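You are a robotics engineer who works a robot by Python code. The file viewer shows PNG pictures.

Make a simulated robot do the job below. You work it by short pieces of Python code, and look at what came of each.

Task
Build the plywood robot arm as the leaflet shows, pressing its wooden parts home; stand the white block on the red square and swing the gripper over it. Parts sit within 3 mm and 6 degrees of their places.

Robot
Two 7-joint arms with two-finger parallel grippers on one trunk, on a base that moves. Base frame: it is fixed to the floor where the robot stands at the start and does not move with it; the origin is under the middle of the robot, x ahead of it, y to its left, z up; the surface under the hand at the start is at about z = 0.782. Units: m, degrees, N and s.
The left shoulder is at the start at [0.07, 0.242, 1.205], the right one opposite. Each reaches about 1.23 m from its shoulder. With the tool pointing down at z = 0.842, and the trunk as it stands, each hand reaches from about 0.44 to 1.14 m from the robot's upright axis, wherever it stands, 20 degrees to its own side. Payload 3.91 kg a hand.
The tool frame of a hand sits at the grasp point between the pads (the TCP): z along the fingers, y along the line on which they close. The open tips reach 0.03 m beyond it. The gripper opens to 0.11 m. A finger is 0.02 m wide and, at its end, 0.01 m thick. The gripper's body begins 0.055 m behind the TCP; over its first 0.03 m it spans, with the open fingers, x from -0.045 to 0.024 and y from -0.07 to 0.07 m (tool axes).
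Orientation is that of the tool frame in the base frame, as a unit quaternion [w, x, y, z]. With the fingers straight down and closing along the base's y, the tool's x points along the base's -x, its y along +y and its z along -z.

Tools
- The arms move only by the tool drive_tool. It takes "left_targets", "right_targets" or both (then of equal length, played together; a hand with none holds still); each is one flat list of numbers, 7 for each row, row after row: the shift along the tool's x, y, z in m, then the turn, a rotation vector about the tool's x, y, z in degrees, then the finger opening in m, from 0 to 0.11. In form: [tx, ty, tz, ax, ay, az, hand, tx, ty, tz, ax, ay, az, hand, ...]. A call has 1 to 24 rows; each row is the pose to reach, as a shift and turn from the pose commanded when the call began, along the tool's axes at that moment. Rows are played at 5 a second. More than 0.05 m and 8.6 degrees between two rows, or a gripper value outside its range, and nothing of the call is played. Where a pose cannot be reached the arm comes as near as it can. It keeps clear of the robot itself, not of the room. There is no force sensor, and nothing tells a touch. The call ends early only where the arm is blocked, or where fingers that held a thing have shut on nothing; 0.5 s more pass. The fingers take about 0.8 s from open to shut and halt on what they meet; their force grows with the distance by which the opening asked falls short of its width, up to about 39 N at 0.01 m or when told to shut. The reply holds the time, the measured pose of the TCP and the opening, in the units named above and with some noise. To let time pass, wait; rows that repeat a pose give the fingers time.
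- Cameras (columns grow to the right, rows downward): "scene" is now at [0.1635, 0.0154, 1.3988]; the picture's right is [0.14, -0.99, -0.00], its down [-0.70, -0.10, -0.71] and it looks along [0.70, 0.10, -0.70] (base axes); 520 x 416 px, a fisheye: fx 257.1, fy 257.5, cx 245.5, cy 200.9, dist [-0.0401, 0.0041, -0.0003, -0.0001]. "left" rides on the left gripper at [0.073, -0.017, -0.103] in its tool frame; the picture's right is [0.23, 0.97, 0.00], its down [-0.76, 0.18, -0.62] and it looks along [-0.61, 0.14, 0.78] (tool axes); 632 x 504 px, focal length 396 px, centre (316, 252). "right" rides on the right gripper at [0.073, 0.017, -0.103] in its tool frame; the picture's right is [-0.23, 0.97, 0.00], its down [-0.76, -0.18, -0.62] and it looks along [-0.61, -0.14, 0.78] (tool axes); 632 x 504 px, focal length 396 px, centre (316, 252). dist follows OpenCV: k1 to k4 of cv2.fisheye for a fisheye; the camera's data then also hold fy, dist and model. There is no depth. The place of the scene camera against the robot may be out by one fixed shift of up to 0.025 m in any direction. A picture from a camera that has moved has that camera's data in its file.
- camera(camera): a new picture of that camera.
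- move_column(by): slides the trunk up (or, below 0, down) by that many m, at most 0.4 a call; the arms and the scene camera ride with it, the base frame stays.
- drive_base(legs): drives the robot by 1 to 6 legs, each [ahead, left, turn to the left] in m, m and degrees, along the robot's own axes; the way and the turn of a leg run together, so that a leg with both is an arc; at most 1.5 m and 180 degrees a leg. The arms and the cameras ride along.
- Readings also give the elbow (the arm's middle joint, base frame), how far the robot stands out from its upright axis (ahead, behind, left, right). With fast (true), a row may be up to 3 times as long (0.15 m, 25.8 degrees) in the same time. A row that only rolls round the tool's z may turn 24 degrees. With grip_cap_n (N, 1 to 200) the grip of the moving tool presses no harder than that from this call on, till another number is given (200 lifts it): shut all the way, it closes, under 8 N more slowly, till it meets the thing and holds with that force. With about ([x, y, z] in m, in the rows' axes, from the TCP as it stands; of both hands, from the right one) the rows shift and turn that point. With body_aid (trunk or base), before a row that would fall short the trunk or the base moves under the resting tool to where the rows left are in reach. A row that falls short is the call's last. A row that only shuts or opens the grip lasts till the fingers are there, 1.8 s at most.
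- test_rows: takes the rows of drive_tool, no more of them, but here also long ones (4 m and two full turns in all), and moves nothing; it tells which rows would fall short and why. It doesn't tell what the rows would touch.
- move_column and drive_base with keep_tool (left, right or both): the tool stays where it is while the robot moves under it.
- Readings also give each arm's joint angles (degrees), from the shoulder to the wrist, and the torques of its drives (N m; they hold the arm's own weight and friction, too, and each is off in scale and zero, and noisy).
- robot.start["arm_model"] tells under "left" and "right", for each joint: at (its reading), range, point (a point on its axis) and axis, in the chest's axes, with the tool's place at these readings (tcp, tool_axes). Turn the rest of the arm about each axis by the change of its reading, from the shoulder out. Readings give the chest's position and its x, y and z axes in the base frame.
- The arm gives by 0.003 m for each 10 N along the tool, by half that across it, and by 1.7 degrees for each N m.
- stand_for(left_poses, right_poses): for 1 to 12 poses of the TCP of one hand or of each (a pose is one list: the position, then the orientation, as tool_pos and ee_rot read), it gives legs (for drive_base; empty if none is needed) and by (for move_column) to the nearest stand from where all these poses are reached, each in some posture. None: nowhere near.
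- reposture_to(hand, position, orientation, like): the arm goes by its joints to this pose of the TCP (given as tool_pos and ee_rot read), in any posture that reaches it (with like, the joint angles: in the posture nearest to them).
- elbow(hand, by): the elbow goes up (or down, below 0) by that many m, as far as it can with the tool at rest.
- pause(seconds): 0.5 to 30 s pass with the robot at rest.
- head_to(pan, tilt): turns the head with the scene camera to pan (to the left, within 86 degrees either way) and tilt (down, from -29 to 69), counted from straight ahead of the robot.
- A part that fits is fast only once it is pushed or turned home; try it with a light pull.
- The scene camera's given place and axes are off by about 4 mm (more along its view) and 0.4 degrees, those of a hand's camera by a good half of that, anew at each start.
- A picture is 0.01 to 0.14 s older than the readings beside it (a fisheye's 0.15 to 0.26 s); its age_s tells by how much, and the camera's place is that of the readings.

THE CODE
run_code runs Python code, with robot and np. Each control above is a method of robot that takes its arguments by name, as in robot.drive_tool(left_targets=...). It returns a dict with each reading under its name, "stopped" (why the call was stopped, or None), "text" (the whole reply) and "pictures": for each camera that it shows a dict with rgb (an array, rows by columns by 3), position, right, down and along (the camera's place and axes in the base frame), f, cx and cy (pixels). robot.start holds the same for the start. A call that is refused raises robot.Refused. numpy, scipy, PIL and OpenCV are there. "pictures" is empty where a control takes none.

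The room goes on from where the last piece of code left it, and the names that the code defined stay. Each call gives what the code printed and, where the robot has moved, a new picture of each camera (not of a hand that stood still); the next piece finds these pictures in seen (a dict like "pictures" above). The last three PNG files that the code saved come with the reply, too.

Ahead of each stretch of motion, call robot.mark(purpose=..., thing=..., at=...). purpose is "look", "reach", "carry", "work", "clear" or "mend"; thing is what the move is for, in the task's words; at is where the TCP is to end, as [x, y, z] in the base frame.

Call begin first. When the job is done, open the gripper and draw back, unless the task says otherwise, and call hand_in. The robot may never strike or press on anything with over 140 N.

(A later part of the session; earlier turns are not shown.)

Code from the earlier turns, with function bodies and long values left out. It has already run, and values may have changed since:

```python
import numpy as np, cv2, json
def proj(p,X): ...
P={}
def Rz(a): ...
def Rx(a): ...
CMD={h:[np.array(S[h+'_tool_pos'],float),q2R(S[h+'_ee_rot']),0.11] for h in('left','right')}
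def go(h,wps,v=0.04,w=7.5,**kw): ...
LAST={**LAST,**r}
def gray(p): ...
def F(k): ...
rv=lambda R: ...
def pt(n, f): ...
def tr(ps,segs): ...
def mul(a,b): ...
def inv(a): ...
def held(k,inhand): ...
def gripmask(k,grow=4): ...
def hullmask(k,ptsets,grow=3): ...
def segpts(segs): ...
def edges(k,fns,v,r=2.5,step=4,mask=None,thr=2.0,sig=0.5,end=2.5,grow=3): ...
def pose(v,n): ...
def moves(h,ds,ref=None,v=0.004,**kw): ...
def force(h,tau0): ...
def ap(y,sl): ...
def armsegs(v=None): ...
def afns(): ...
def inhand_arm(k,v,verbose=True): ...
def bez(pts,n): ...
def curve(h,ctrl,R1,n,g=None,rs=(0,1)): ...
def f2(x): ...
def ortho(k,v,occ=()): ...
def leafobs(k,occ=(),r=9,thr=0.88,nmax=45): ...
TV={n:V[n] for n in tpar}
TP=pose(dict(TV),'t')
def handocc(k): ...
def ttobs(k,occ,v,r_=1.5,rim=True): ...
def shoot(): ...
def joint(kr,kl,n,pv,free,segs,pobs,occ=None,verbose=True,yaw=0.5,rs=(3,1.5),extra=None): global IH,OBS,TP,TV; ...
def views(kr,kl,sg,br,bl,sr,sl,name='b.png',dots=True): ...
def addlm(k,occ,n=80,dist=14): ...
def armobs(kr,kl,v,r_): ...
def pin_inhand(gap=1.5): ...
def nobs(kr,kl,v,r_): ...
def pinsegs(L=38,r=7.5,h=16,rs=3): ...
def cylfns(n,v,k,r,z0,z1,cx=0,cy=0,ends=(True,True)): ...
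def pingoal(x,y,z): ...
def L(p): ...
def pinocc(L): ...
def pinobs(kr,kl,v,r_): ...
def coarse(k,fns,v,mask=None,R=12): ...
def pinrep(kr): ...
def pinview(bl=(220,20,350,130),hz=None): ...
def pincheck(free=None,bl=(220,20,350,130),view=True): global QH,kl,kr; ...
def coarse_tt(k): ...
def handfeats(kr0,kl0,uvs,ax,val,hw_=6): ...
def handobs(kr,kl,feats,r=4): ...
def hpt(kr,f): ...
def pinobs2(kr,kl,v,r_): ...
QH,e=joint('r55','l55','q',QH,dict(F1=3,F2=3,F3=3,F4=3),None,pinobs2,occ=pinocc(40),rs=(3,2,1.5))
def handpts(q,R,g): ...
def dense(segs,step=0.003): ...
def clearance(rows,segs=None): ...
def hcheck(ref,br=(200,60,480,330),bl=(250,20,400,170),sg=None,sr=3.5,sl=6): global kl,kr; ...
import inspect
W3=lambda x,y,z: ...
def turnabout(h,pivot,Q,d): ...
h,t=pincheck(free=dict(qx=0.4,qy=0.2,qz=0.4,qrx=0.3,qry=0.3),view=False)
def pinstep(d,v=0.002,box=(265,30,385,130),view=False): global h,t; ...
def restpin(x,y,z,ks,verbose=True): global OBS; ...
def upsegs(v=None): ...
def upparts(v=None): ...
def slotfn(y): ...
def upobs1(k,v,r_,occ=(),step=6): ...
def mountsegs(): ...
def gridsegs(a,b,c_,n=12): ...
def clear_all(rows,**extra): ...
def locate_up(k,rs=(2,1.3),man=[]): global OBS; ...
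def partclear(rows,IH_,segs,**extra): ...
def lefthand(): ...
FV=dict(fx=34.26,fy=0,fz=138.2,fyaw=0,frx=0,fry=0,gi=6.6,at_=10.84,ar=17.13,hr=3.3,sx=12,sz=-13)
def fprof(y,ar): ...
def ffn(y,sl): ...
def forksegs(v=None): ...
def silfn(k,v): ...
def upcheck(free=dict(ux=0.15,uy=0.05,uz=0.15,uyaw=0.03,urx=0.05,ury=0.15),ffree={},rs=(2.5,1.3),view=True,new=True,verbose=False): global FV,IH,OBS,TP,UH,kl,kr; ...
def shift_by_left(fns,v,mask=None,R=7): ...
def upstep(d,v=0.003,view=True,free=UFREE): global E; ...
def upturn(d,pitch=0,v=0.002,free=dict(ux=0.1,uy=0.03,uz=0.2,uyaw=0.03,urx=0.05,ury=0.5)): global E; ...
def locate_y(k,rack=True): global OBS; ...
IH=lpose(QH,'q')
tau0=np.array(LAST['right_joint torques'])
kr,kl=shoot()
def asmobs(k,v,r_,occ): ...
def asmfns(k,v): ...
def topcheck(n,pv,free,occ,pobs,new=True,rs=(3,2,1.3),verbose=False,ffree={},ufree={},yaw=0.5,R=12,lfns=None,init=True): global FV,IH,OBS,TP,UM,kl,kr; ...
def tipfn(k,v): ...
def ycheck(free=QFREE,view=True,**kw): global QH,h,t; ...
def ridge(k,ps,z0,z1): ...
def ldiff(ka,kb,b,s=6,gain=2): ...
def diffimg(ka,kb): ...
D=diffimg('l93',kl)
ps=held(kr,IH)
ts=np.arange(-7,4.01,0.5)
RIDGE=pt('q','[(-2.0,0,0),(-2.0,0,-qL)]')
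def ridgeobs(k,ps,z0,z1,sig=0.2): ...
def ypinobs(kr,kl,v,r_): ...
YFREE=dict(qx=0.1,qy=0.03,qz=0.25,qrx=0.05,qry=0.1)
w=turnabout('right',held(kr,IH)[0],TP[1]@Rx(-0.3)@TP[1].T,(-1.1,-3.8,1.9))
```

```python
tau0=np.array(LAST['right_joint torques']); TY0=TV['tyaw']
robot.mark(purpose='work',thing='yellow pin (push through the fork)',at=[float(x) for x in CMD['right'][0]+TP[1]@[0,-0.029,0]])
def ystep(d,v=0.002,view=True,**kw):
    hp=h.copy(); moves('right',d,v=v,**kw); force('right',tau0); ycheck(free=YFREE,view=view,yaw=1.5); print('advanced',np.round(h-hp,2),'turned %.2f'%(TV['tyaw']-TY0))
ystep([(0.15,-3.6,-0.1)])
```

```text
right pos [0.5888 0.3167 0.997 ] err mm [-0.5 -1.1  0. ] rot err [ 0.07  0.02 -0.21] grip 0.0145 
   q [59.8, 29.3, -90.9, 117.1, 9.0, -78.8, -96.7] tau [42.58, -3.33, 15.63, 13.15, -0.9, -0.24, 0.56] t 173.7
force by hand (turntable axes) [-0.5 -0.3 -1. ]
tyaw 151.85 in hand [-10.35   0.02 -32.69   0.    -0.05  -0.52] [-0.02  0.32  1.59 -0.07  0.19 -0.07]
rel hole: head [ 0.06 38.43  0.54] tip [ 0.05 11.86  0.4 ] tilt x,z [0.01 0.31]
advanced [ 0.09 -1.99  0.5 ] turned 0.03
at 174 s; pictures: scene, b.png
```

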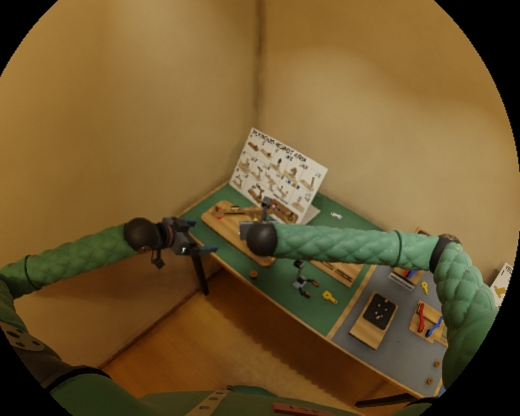

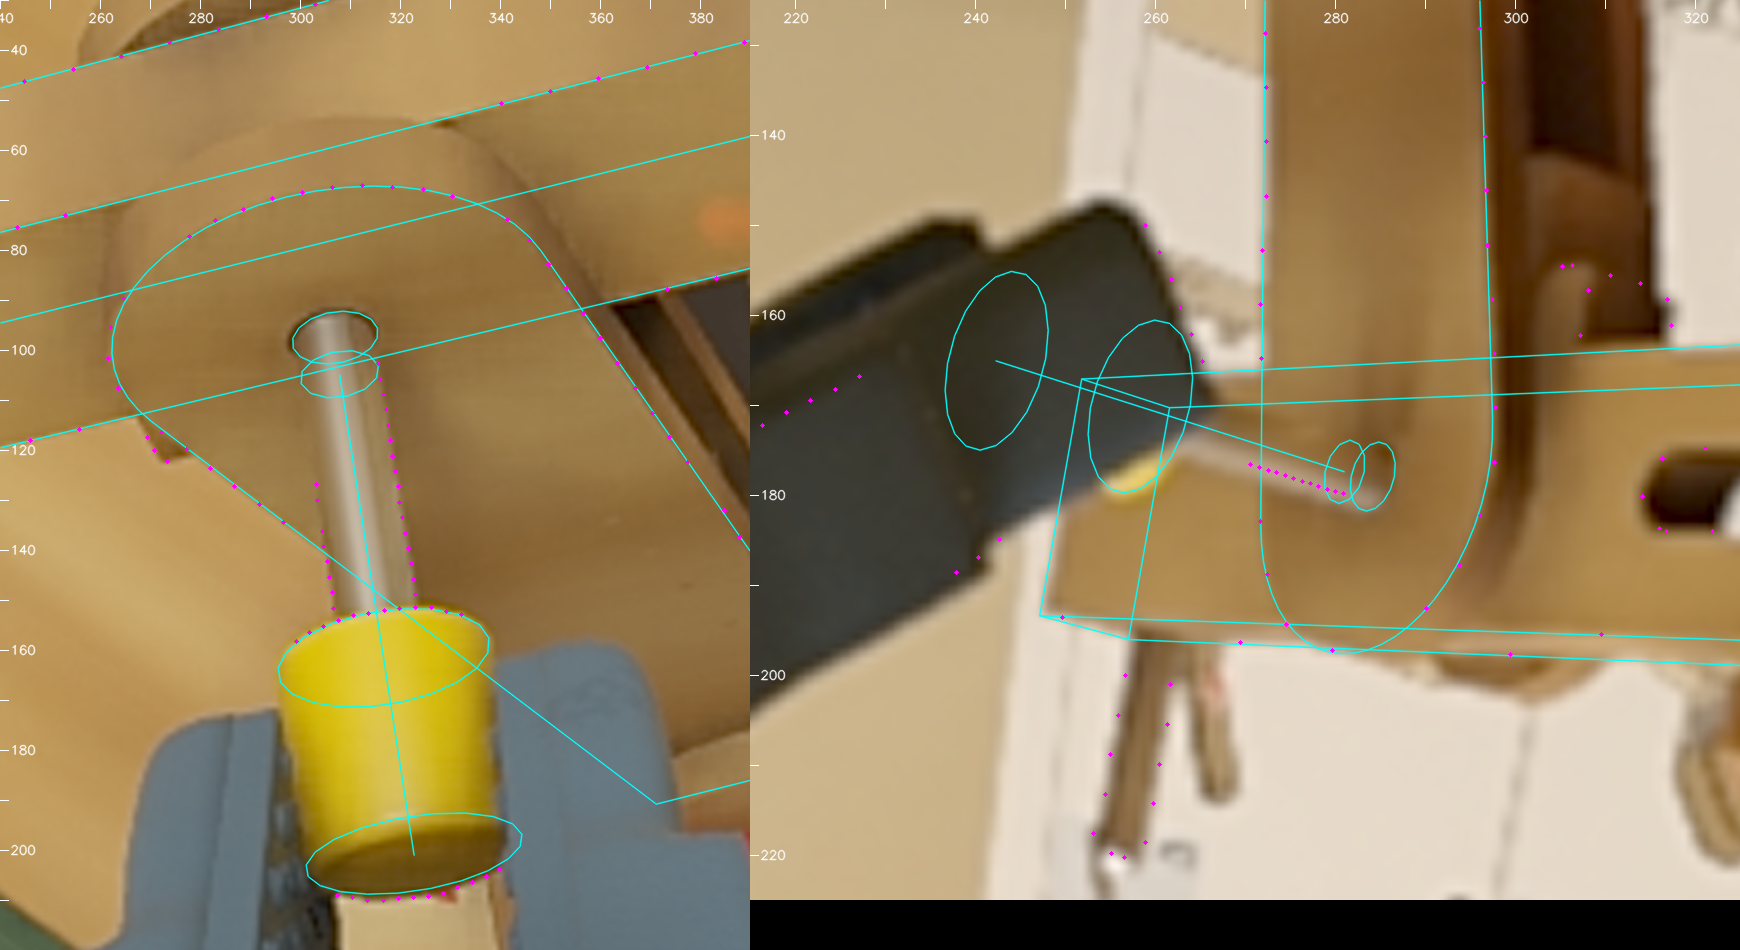

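```python
ystep([(0.05,-0.2,-0.45),(0.1,-1.6,-0.55)])
```

```text
right pos [0.5899 0.3189 0.9967] err mm [-0.1 -0.3  0.3] rot err [ 0.07  0.02 -0.21] grip 0.0145 
   q [59.8, 29.3, -90.9, 116.9, 9.0, -78.6, -96.7] tau [41.91, -3.72, 14.54, 12.22, -1.24, -0.25, 0.7] t 174.6
force by hand (turntable axes) [-0.4 -2.6 -2.1]
tyaw 151.83 in hand [-10.32   0.01 -32.74   0.    -0.04  -0.58] [ 0.81  1.84  2.03 -0.06  0.2  -0.1 ]
rel hole: head [-0.35 36.64  0.15] tip [-0.33 10.07 -0.01] tilt x,z [-0.04  0.35]
advanced [-0.41 -1.8  -0.39] turned 0.00
at 175 s; pictures: scene, b.png
```

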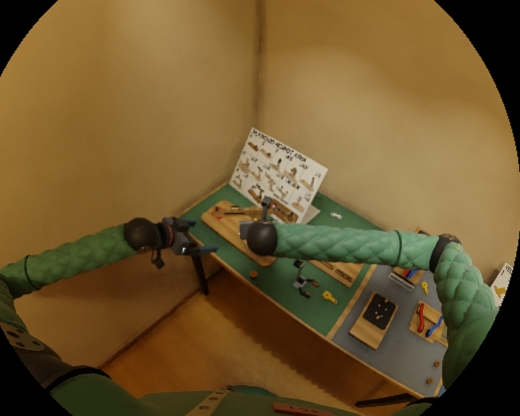

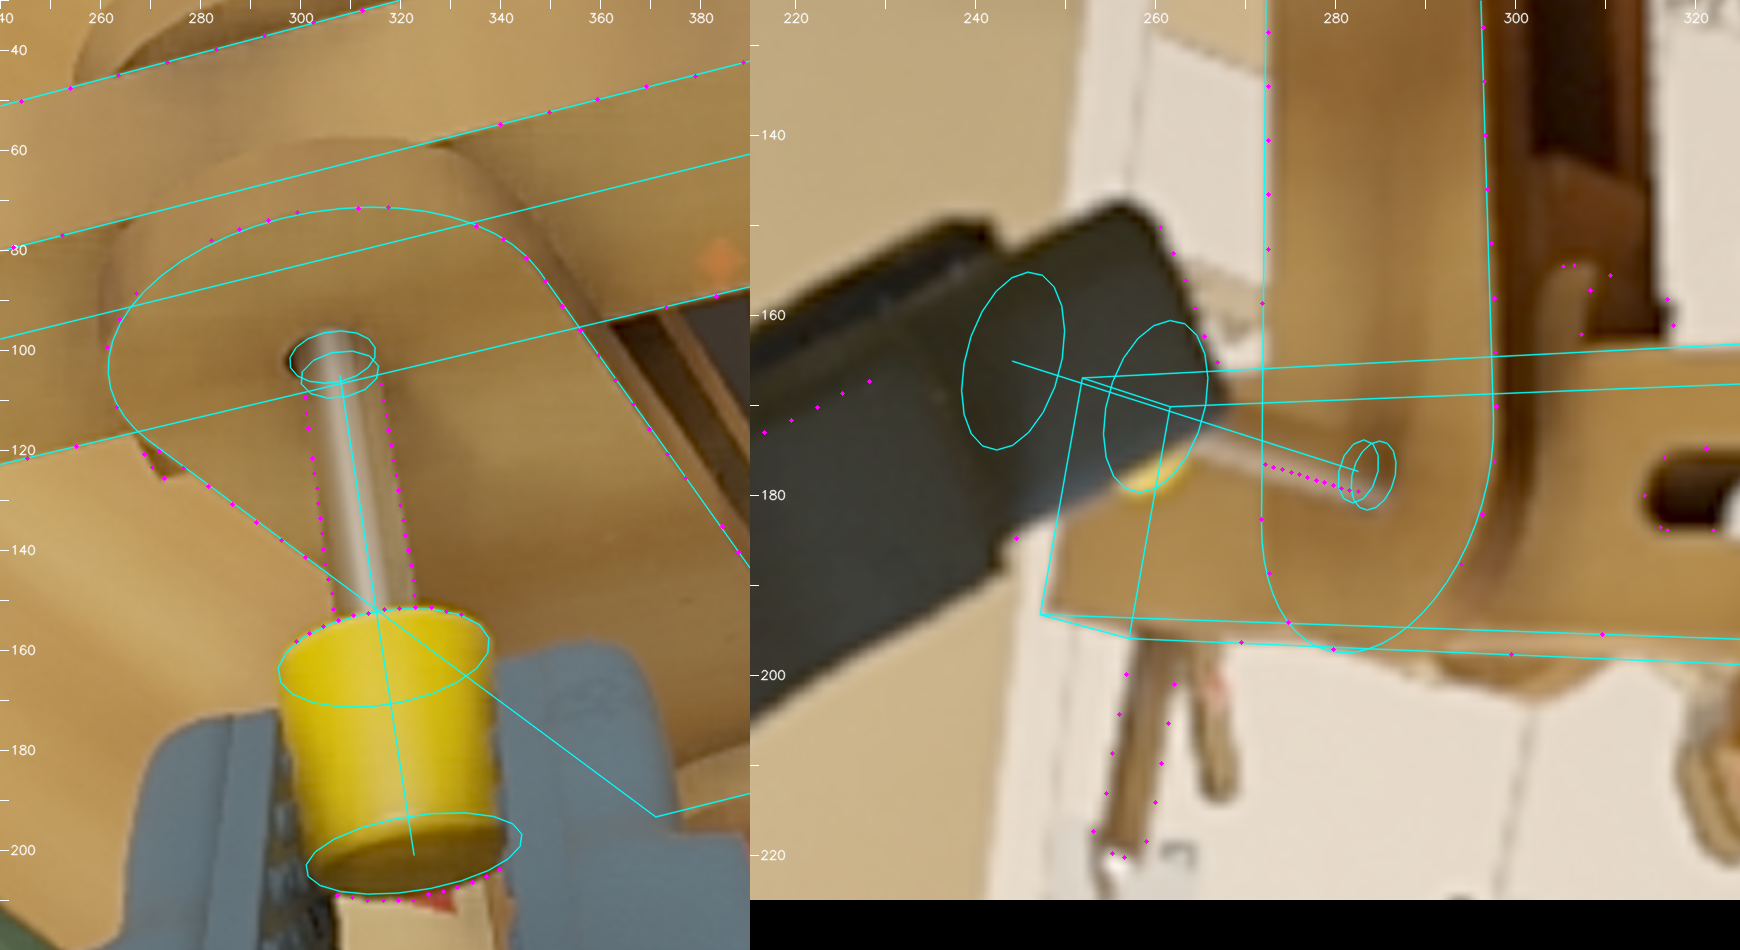

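```python
ystep([(0.55,-3.4,-0.1)])
```

```text
right pos [0.5898 0.3214 0.9966] err mm [-1.3 -1.1  0.3] rot err [ 0.19  0.03 -0.11] grip 0.0145 
   q [59.8, 29.1, -90.9, 116.5, 9.0, -78.4, -96.8] tau [43.47, -3.23, 14.91, 11.69, -0.81, -0.31, 0.66] t 175.3
force by hand (turntable axes) [-0.7 -2.2 -2.8]
tyaw 151.81 in hand [-10.29   0.01 -32.79   0.    -0.04  -0.62] [ 1.04 -0.08  2.28 -0.01  0.24 -0.1 ]
rel hole: head [ 0.34 34.39 -0.22] tip [ 0.34  7.82 -0.35] tilt x,z [-0.01  0.27]
advanced [ 0.69 -2.24 -0.37] turned -0.02
at 175 s; pictures: scene, b.png
```

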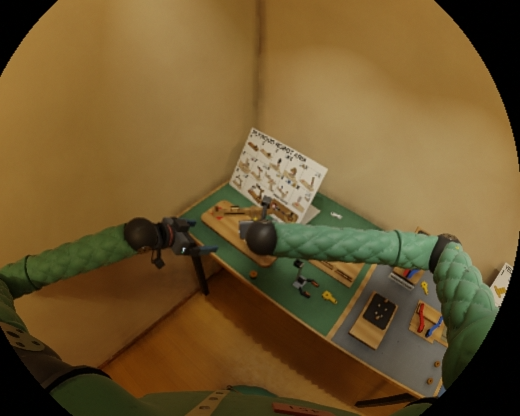

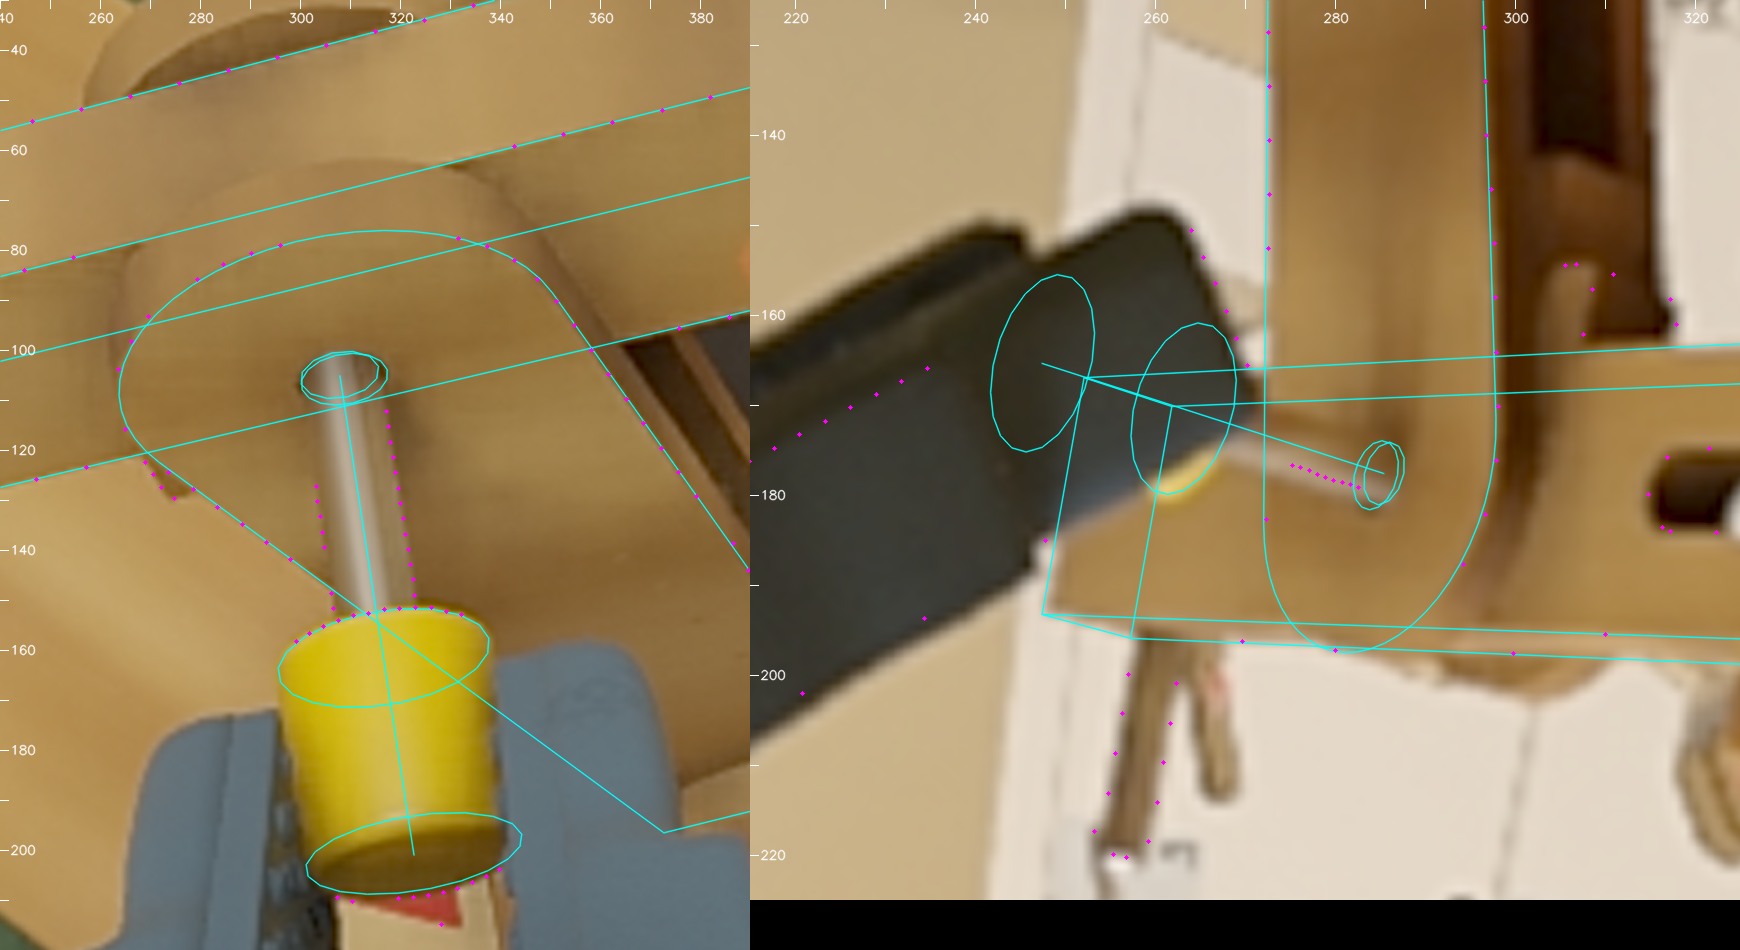

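```python
tau0=np.array([41.9,-4.0,15.5,12.6,-1.0,-0.27,0.63])
ystep([(-0.15,-1.0,0.4),(-0.15,-3.2,0.4)])
```

```text
right pos [0.5932 0.3262 0.9967] err mm [ 0.4  1.  -0. ] rot err [-0.07  0.06 -0.22] grip 0.0145 
   q [60.5, 29.0, -91.4, 115.9, 9.6, -77.9, -96.5] tau [42.12, -2.75, 15.82, 12.03, -1.08, -0.37, 0.54] t 176.3
force by hand (turntable axes) [-0.7 -0.9 -0.2]
tyaw 150.94 in hand [-10.32   0.   -32.77   0.    -0.05  -0.62] [ 1.02 -0.04  1.68 -0.1   0.09 -0.03]
rel hole: head [-0.44 29.6   0.01] tip [-0.04  3.03 -0.19] tilt x,z [-0.88  0.43]
advanced [-0.78 -4.8   0.23] turned -0.88
at 176 s; pictures: scene, right, b.png
```

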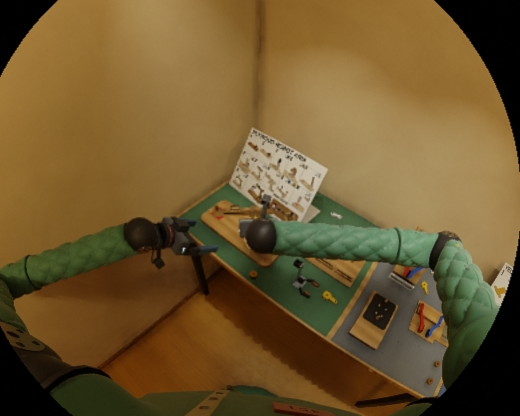

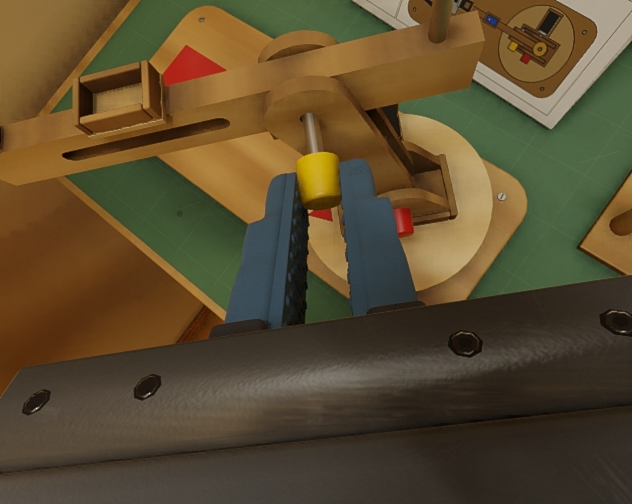

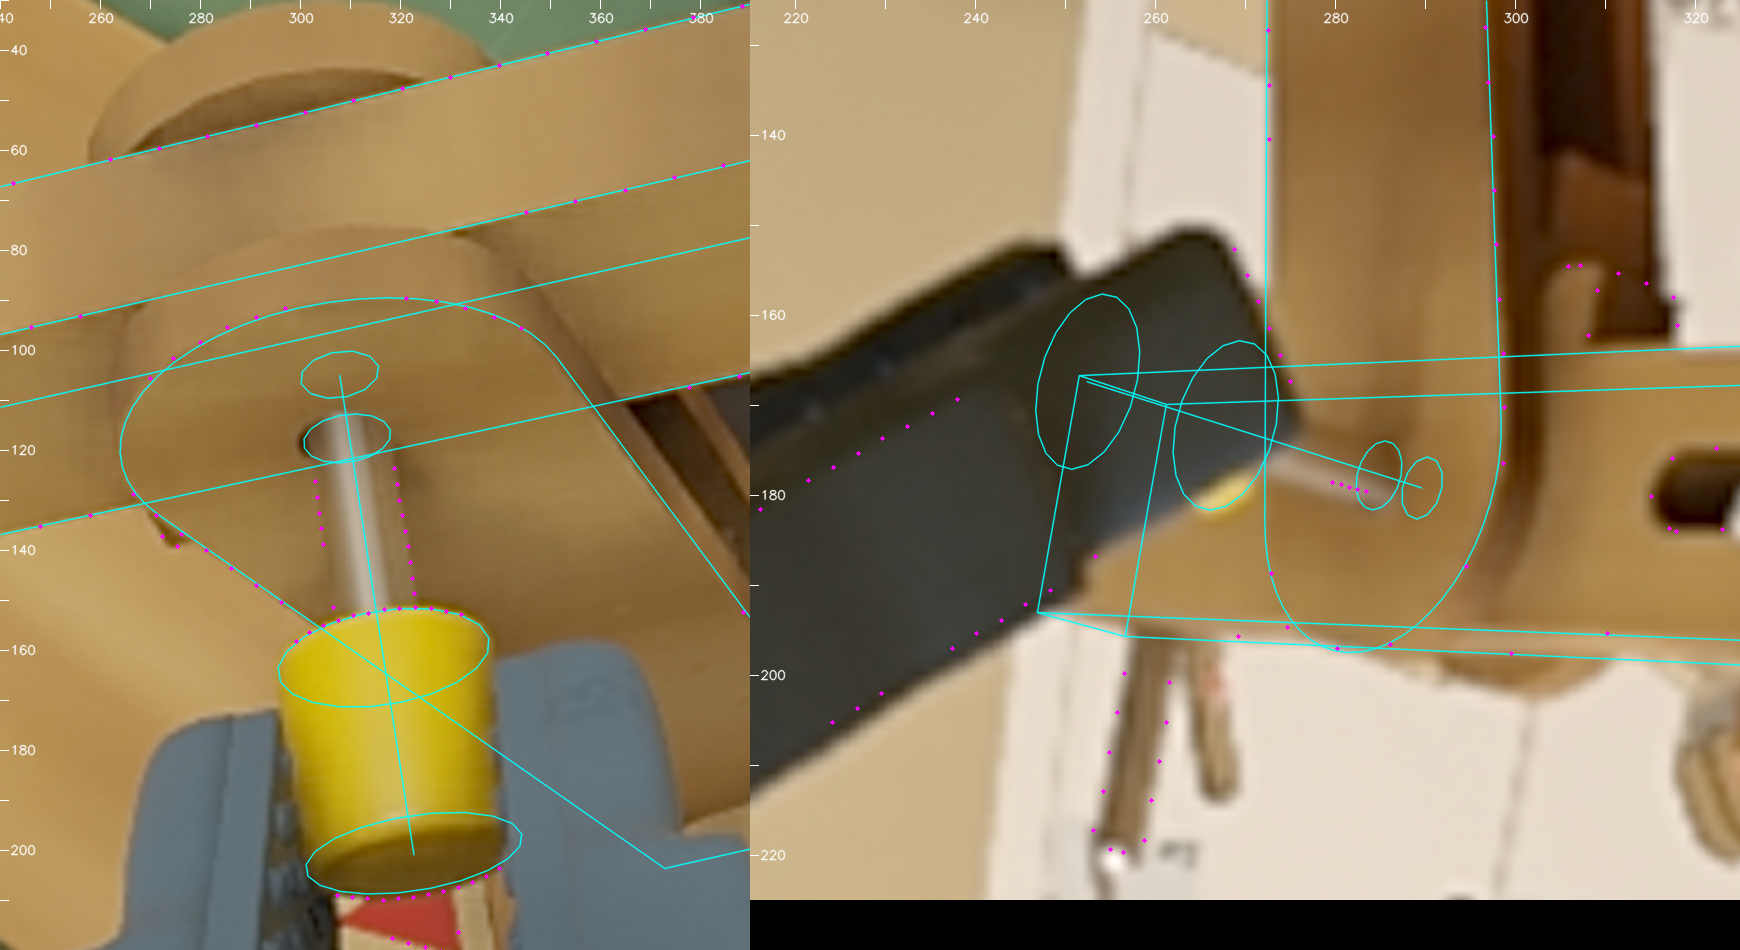

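```python
def yalign(dy,gain=0.8,v=0.002,aim=(0.1,0.05),dz=0):
    hp=h.copy(); fp=pose({**TV,**FV},'f'); p,R=mul(inv(fp),held(kr,IH)); ax=R[:,2]
    ym=(t[1]+dy/2+11.5)/2; mid=p*1000+ax*(ym-p[1]*1000)/ax[1]
    Q=Rz(np.degrees(ax[0]))@Rx(-0.5*np.degrees(ax[2]))
    w=turnabout('right',fp[0]+fp[1]@mid/1000,TP[1]@Q@TP[1].T,(gain*(aim[0]-mid[0]),dy/3,gain*(aim[1]-mid[2])+dz/3)); print('mid',np.round(mid,2),'axis after',Q@ax)
    go('right',[w,(w[0]+TP[1]@np.array([0,dy*2/3,dz*2/3])/1000,None,None)],v=v+1e-4); force('right',tau0); ycheck(free=YFREE,yaw=1.5); print('advanced',np.round(h-hp,2),'turned %.2f'%(TV['tyaw']-TY0))
yalign(-6,dz=-0.2)
```

```text
mid [-0.08  5.77 -0.17] axis after [-0.      1.      0.0038]
right pos [0.5943 0.3314 0.996 ] err mm [-0.5  0.5 -0.5] rot err [-0.14  0.05  0.24] grip 0.0145 
   q [60.6, 28.4, -91.2, 115.2, 9.6, -78.2, -96.3] tau [41.24, -4.81, 14.81, 11.78, -0.82, -0.15, 0.65] t 177.6
force by hand (turntable axes) [ 0.9 -1.1 -2. ]
tyaw 149.78 in hand [-10.4    0.01 -32.6    0.    -0.04  -0.61] [-0.61 -0.7   1.34  0.14 -0.01 -0.03]
rel hole: head [ 0.4  25.87 -0.59] tip [ 1.06 -0.68 -0.63] tilt x,z [-1.42  0.08]
advanced [ 0.84 -3.72 -0.6 ] turned -2.04
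at 178 s; pictures: scene, right, b.png
```

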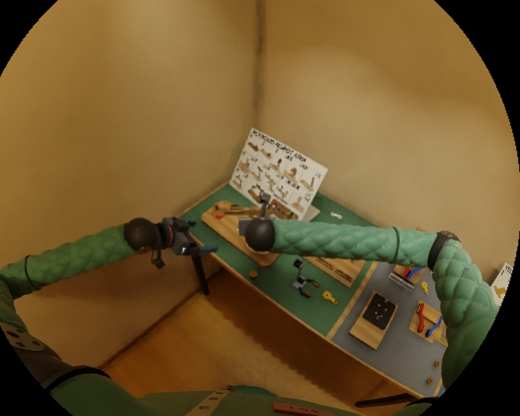

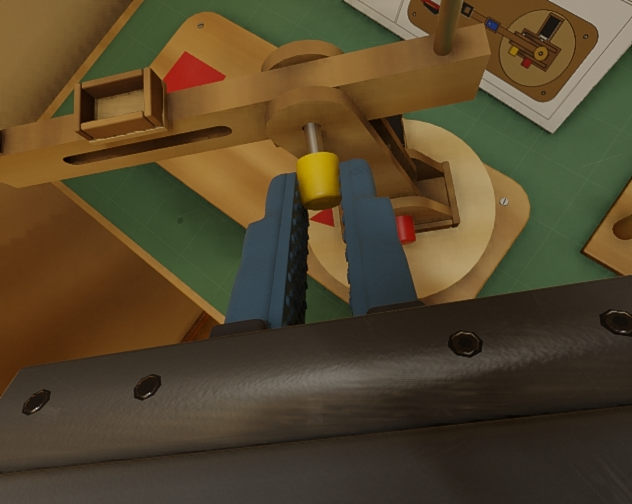

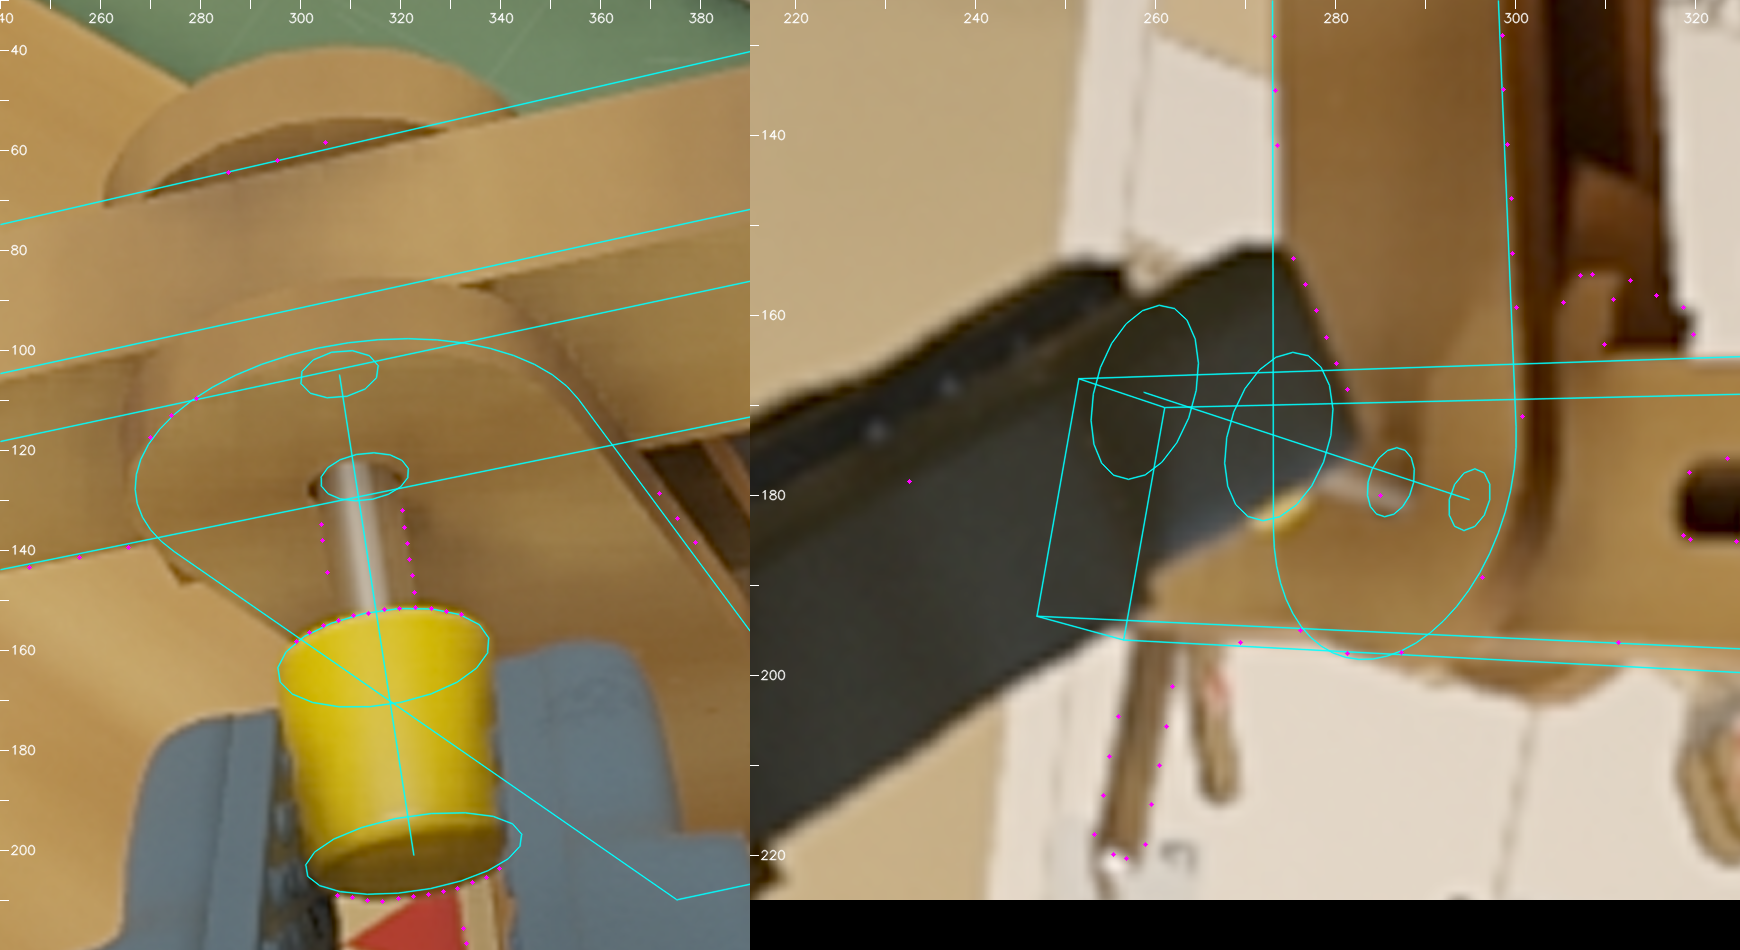

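```python
def edgescore(k,fns,v,mask=None,G={}):
    if k not in G:
        G.clear(); im=cv2.GaussianBlur(np.asarray(P[k]['rgb'],np.float32),(0,0),0.8); G[k]=(cv2.Sobel(im,cv2.CV_32F,1,0)/8,cv2.Sobel(im,cv2.CV_32F,0,1)/8,gripmask(k,3))
    gxx,gyy,m=G[k]; m=m if mask is None else m|mask; c=F(k); U=[];Nn=[]
    for fn in fns:
        uv=proj(c,fn(v))
        for a,b in zip(uv[:-1],uv[1:]):
            Ln=np.linalg.norm(b-a); n=max(1,int(Ln/2)); U.append(a+np.outer((np.arange(n)+.5)/n,b-a)); Nn.append(np.tile([-(b-a)[1]/Ln,(b-a)[0]/Ln],(n,1)))
    U=np.concatenate(U).astype(np.float32); Nn=np.concatenate(Nn); ok=(U[:,0]>2)&(U[:,0]<629)&(U[:,1]>2)&(U[:,1]<500); U,Nn=U[ok],Nn[ok]; ok=m[U[:,1].astype(int),U[:,0].astype(int)]==0; U,Nn=U[ok],Nn[ok]
    if len(U)<3: return 0
    g=cv2.remap(gxx,U[:,:1].copy(),U[:,1:].copy(),cv2.INTER_LINEAR)[:,0]*Nn[:,:1]+cv2.remap(gyy,U[:,:1].copy(),U[:,1:].copy(),cv2.INTER_LINEAR)[:,0]*Nn[:,1:]
    return np.sqrt(np.linalg.norm(g,axis=1)).mean()
def scanyaw(v,span=8,mask=None):
    global TP
    fns=[pt('u',f'[({x},{y},{z0}),({x},{y},{z1})]') for x,y,z0,z1 in(('xt','ut','-ub','uh'),('xt','-ut','-ub','uh'),('tn-ta','tb','uh','tz_'),('tn+ta','-tb','uh','tz_'),('pc+pl','-pw','uh','pz'))]+[pt('u','circ((s1-sr,ut,0),sr,1,8,a0=-70,a1=70)'),pt('u','[(60,ut,-ub),(xt,ut,-ub)]')]
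    ys=v['tyaw']+np.arange(-span,span,0.1); sc=[edgescore(kl,fns,{**v,'tyaw':y},mask) for y in ys]; v['tyaw']=TV['tyaw']=float(ys[np.argmax(sc)]); TP=pose(dict(TV),'t')
def keepleft(k0,k):
    """start the static left camera's estimate at that of an earlier picture"""
    a=F(k0); P[k].pop('delta',None); b=F(k); Ra=np.array([a[n] for n in('right','down','along')]).T; Rb=np.array([b[n] for n in('right','down','along')]).T
    P[k]['delta']=np.r_[0,0,0,rv(Ra@Rb.T)]; P[k]['delta'][:3]=(a['position']-F(k)['position'])*1000
LREF='l95'
src=inspect.getsource(topcheck).replace("            if init: coarse(kr","            if init: keepleft(LREF,kl); scanyaw(v,mask=hullmask(kl,oc+handocc(kr)))\n            if init: coarse(kr"); TOPSRC=src; exec(src)
P[kr].pop('delta'); ycheck(free=YFREE,new=False); print('turned %.2f'%(TV['tyaw']-TY0))
```

```text
tyaw 149.18 in hand [-10.4    0.01 -32.6    0.    -0.04  -0.61] [ 0.71  0.03  2.13 -0.01  0.2  -0.01]
rel hole: head [-0.35 25.5  -0.03] tip [ 0.59 -1.05 -0.17] tilt x,z [-2.04  0.31]
turned -2.64
at 178 s; pictures: b.png
```

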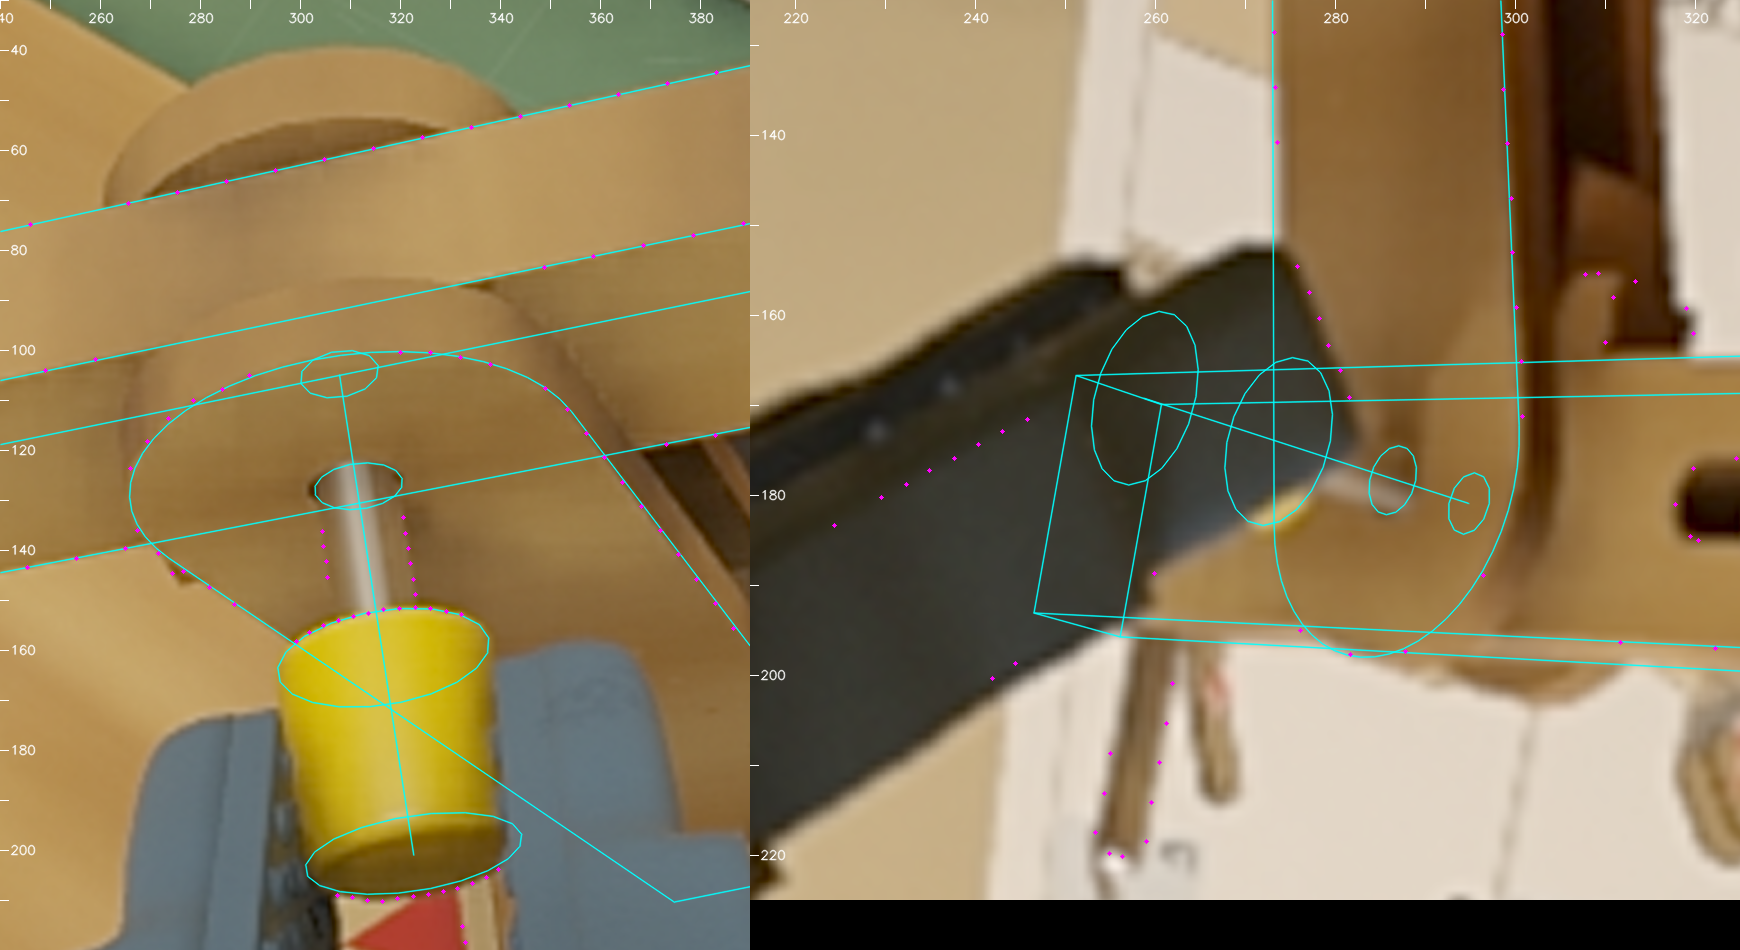

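```python
yalign(-3.6,gain=1.0,aim=(0.05,0.15))
```

```text
mid [ 0.4   4.33 -0.14] axis after [-0.      1.      0.0027]
right pos [0.595  0.3345 0.9969] err mm [-0.3 -0.2  0.2] rot err [-0.18 -0.02 -0.19] grip 0.0145 
   q [60.3, 27.5, -90.8, 114.4, 9.3, -80.3, -95.2] tau [41.78, -4.86, 15.05, 12.28, -1.04, -0.36, 0.66] t 178.5
force by hand (turntable axes) [-0.1 -0.1 -0.2]
tyaw 149.08 in hand [-10.4    0.02 -32.62   0.    -0.04  -0.61] [ 1.86  0.15  2.17 -0.02  0.18  0.01]
rel hole: head [ 0.2  21.61 -0.09] tip [ 0.12 -4.96 -0.25] tilt x,z [0.18 0.35]
advanced [ 0.55 -3.89 -0.06] turned -2.74
at 179 s; pictures: scene, right, b.png
```

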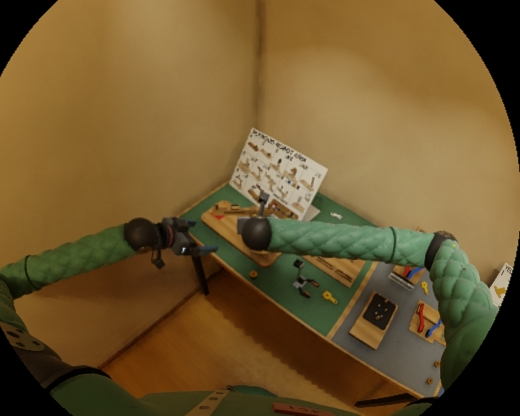

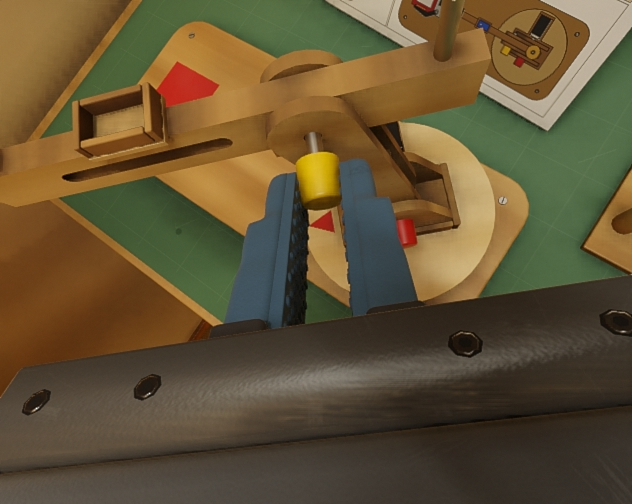

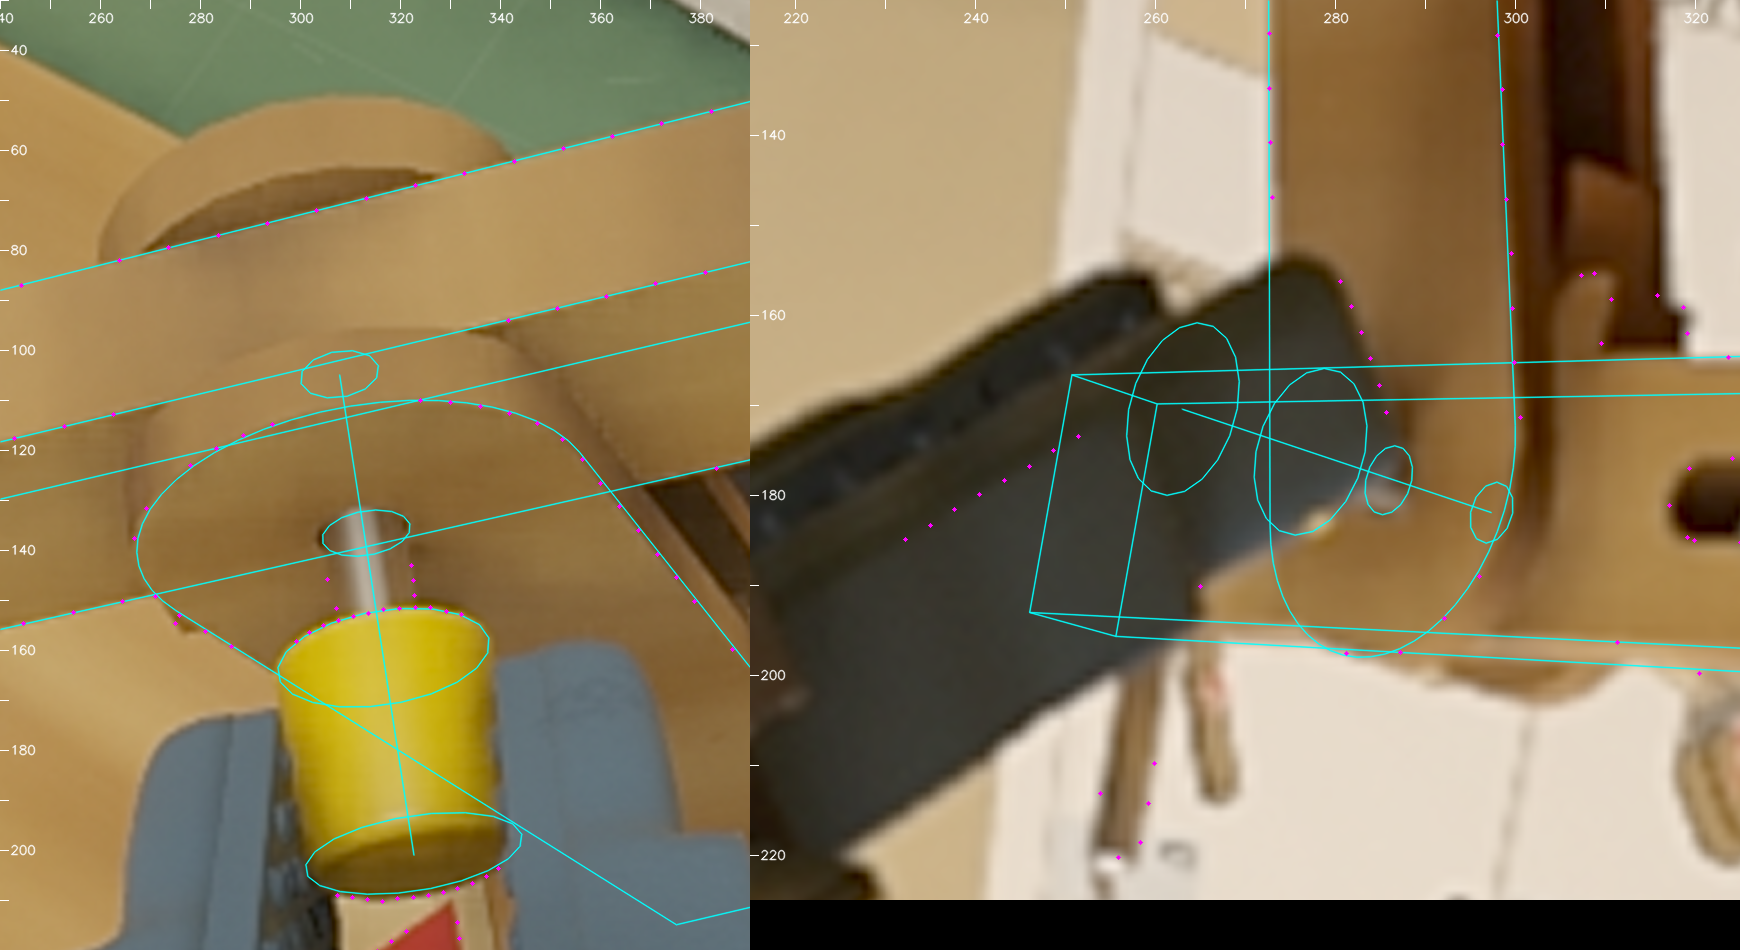

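```python
ystep([(-0.05,-4.0,0.15)])
```

```text
right pos [0.597  0.3379 0.9978] err mm [-0.4 -0.2  1. ] rot err [-0.3   0.09 -0.13] grip 0.0145 
   q [60.5, 27.5, -90.7, 114.1, 9.6, -80.0, -95.4] tau [43.33, -3.59, 15.93, 13.46, -0.91, -0.34, 0.54] t 179.4
force by hand (turntable axes) [-0.5  1.7  1.5]
tyaw 148.91 in hand [-10.41   0.02 -32.61   0.    -0.04  -0.63] [ 0.04  0.21  1.97 -0.11  0.1  -0.03]
rel hole: head [-0.14 18.26  0.01] tip [-0.14 -8.31 -0.16] tilt x,z [-0.    0.37]
advanced [-0.34 -3.35  0.1 ] turned -2.91
at 179 s; pictures: scene, right, b.png
```

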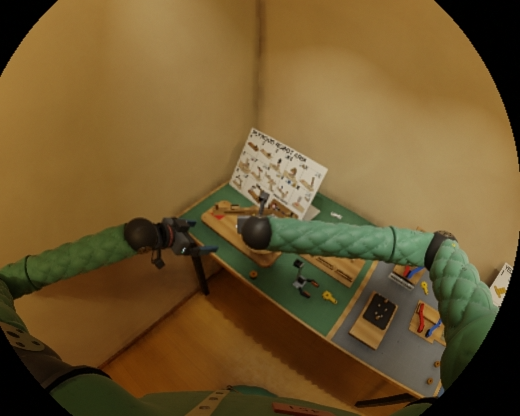

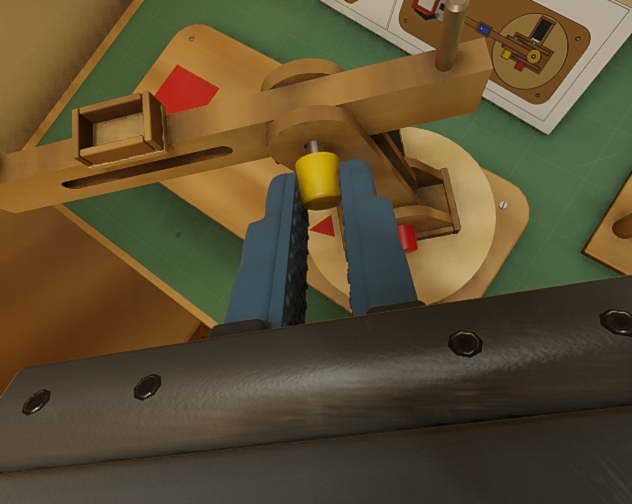

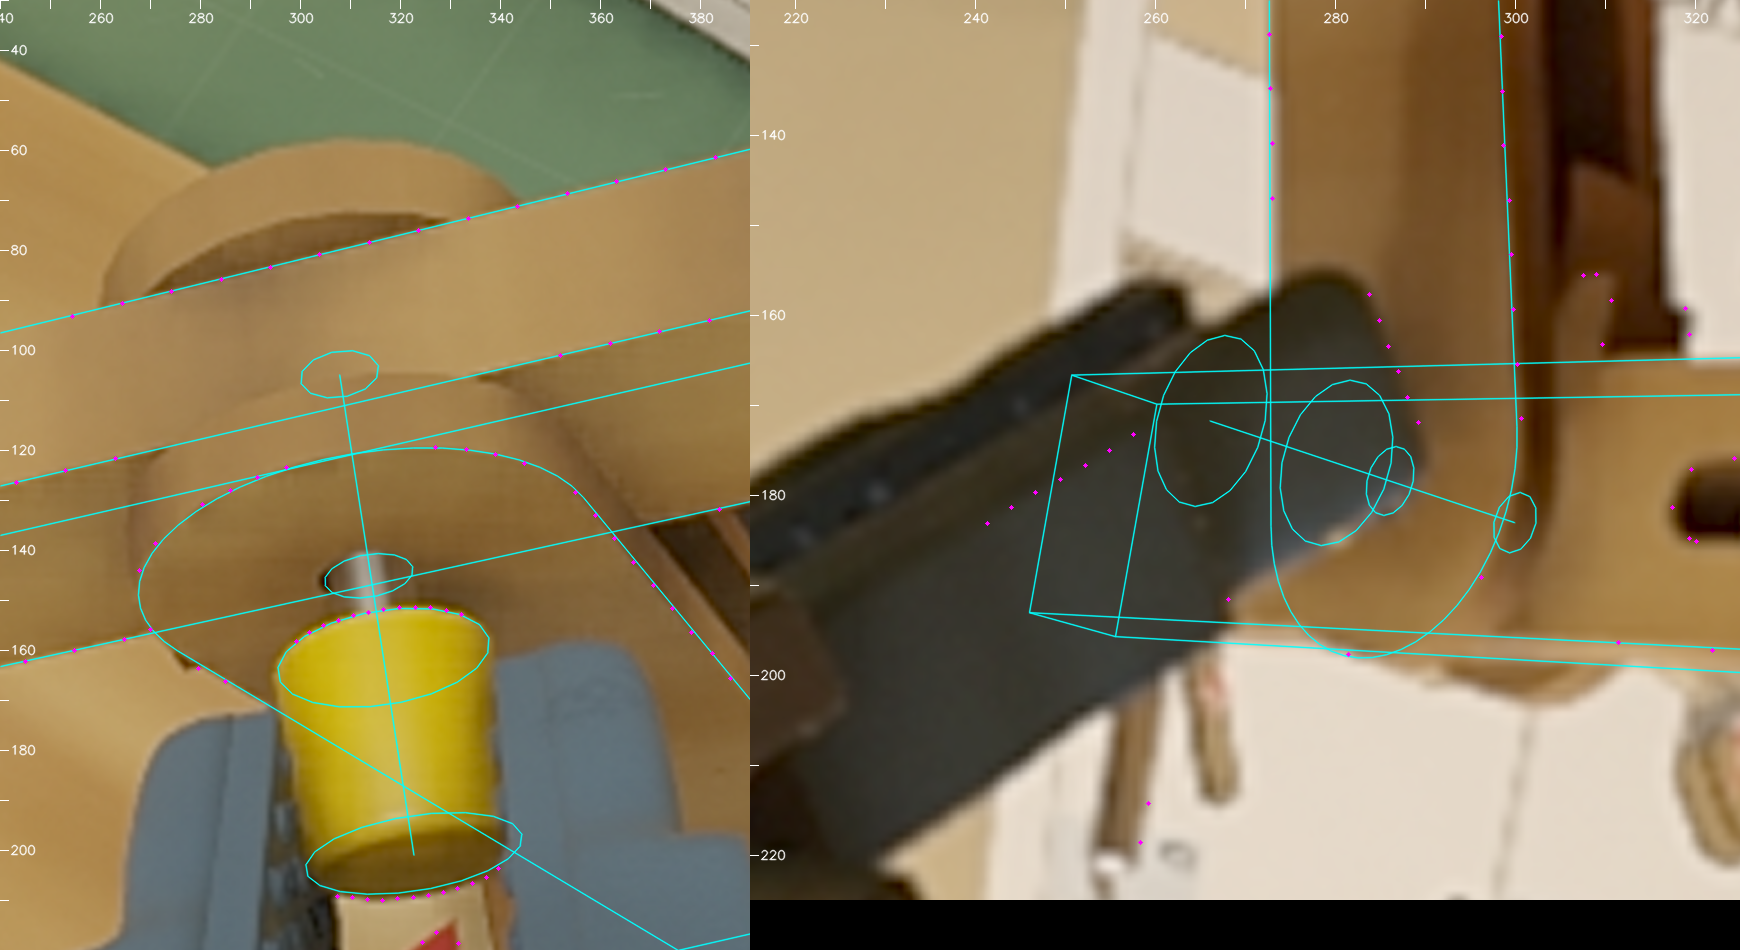

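```python
ystep([(0.3,-6.8,-0.25)])
```

```text
right pos [0.6001 0.344  0.9966] err mm [-0.5 -0.1  0. ] rot err [-0.18 -0.02 -0.19] grip 0.0145 
   q [60.6, 27.2, -90.6, 113.3, 9.7, -79.6, -95.5] tau [43.52, -6.57, 15.86, 11.14, -0.83, -0.17, 0.62] t 180.5
force by hand (turntable axes) [ 1.1 -1.6 -1.1]
tyaw 147.22 in hand [-10.42   0.02 -32.57   0.    -0.04  -0.64] [-0.6   0.06  1.93 -0.14  0.1  -0.05]
rel hole: head [ 0.22 13.42 -0.34] tip [  0.94 -13.14  -0.45] tilt x,z [-1.55  0.23]
advanced [ 0.36 -4.84 -0.35] turned -4.61
at 181 s; pictures: scene, right, b.png
```

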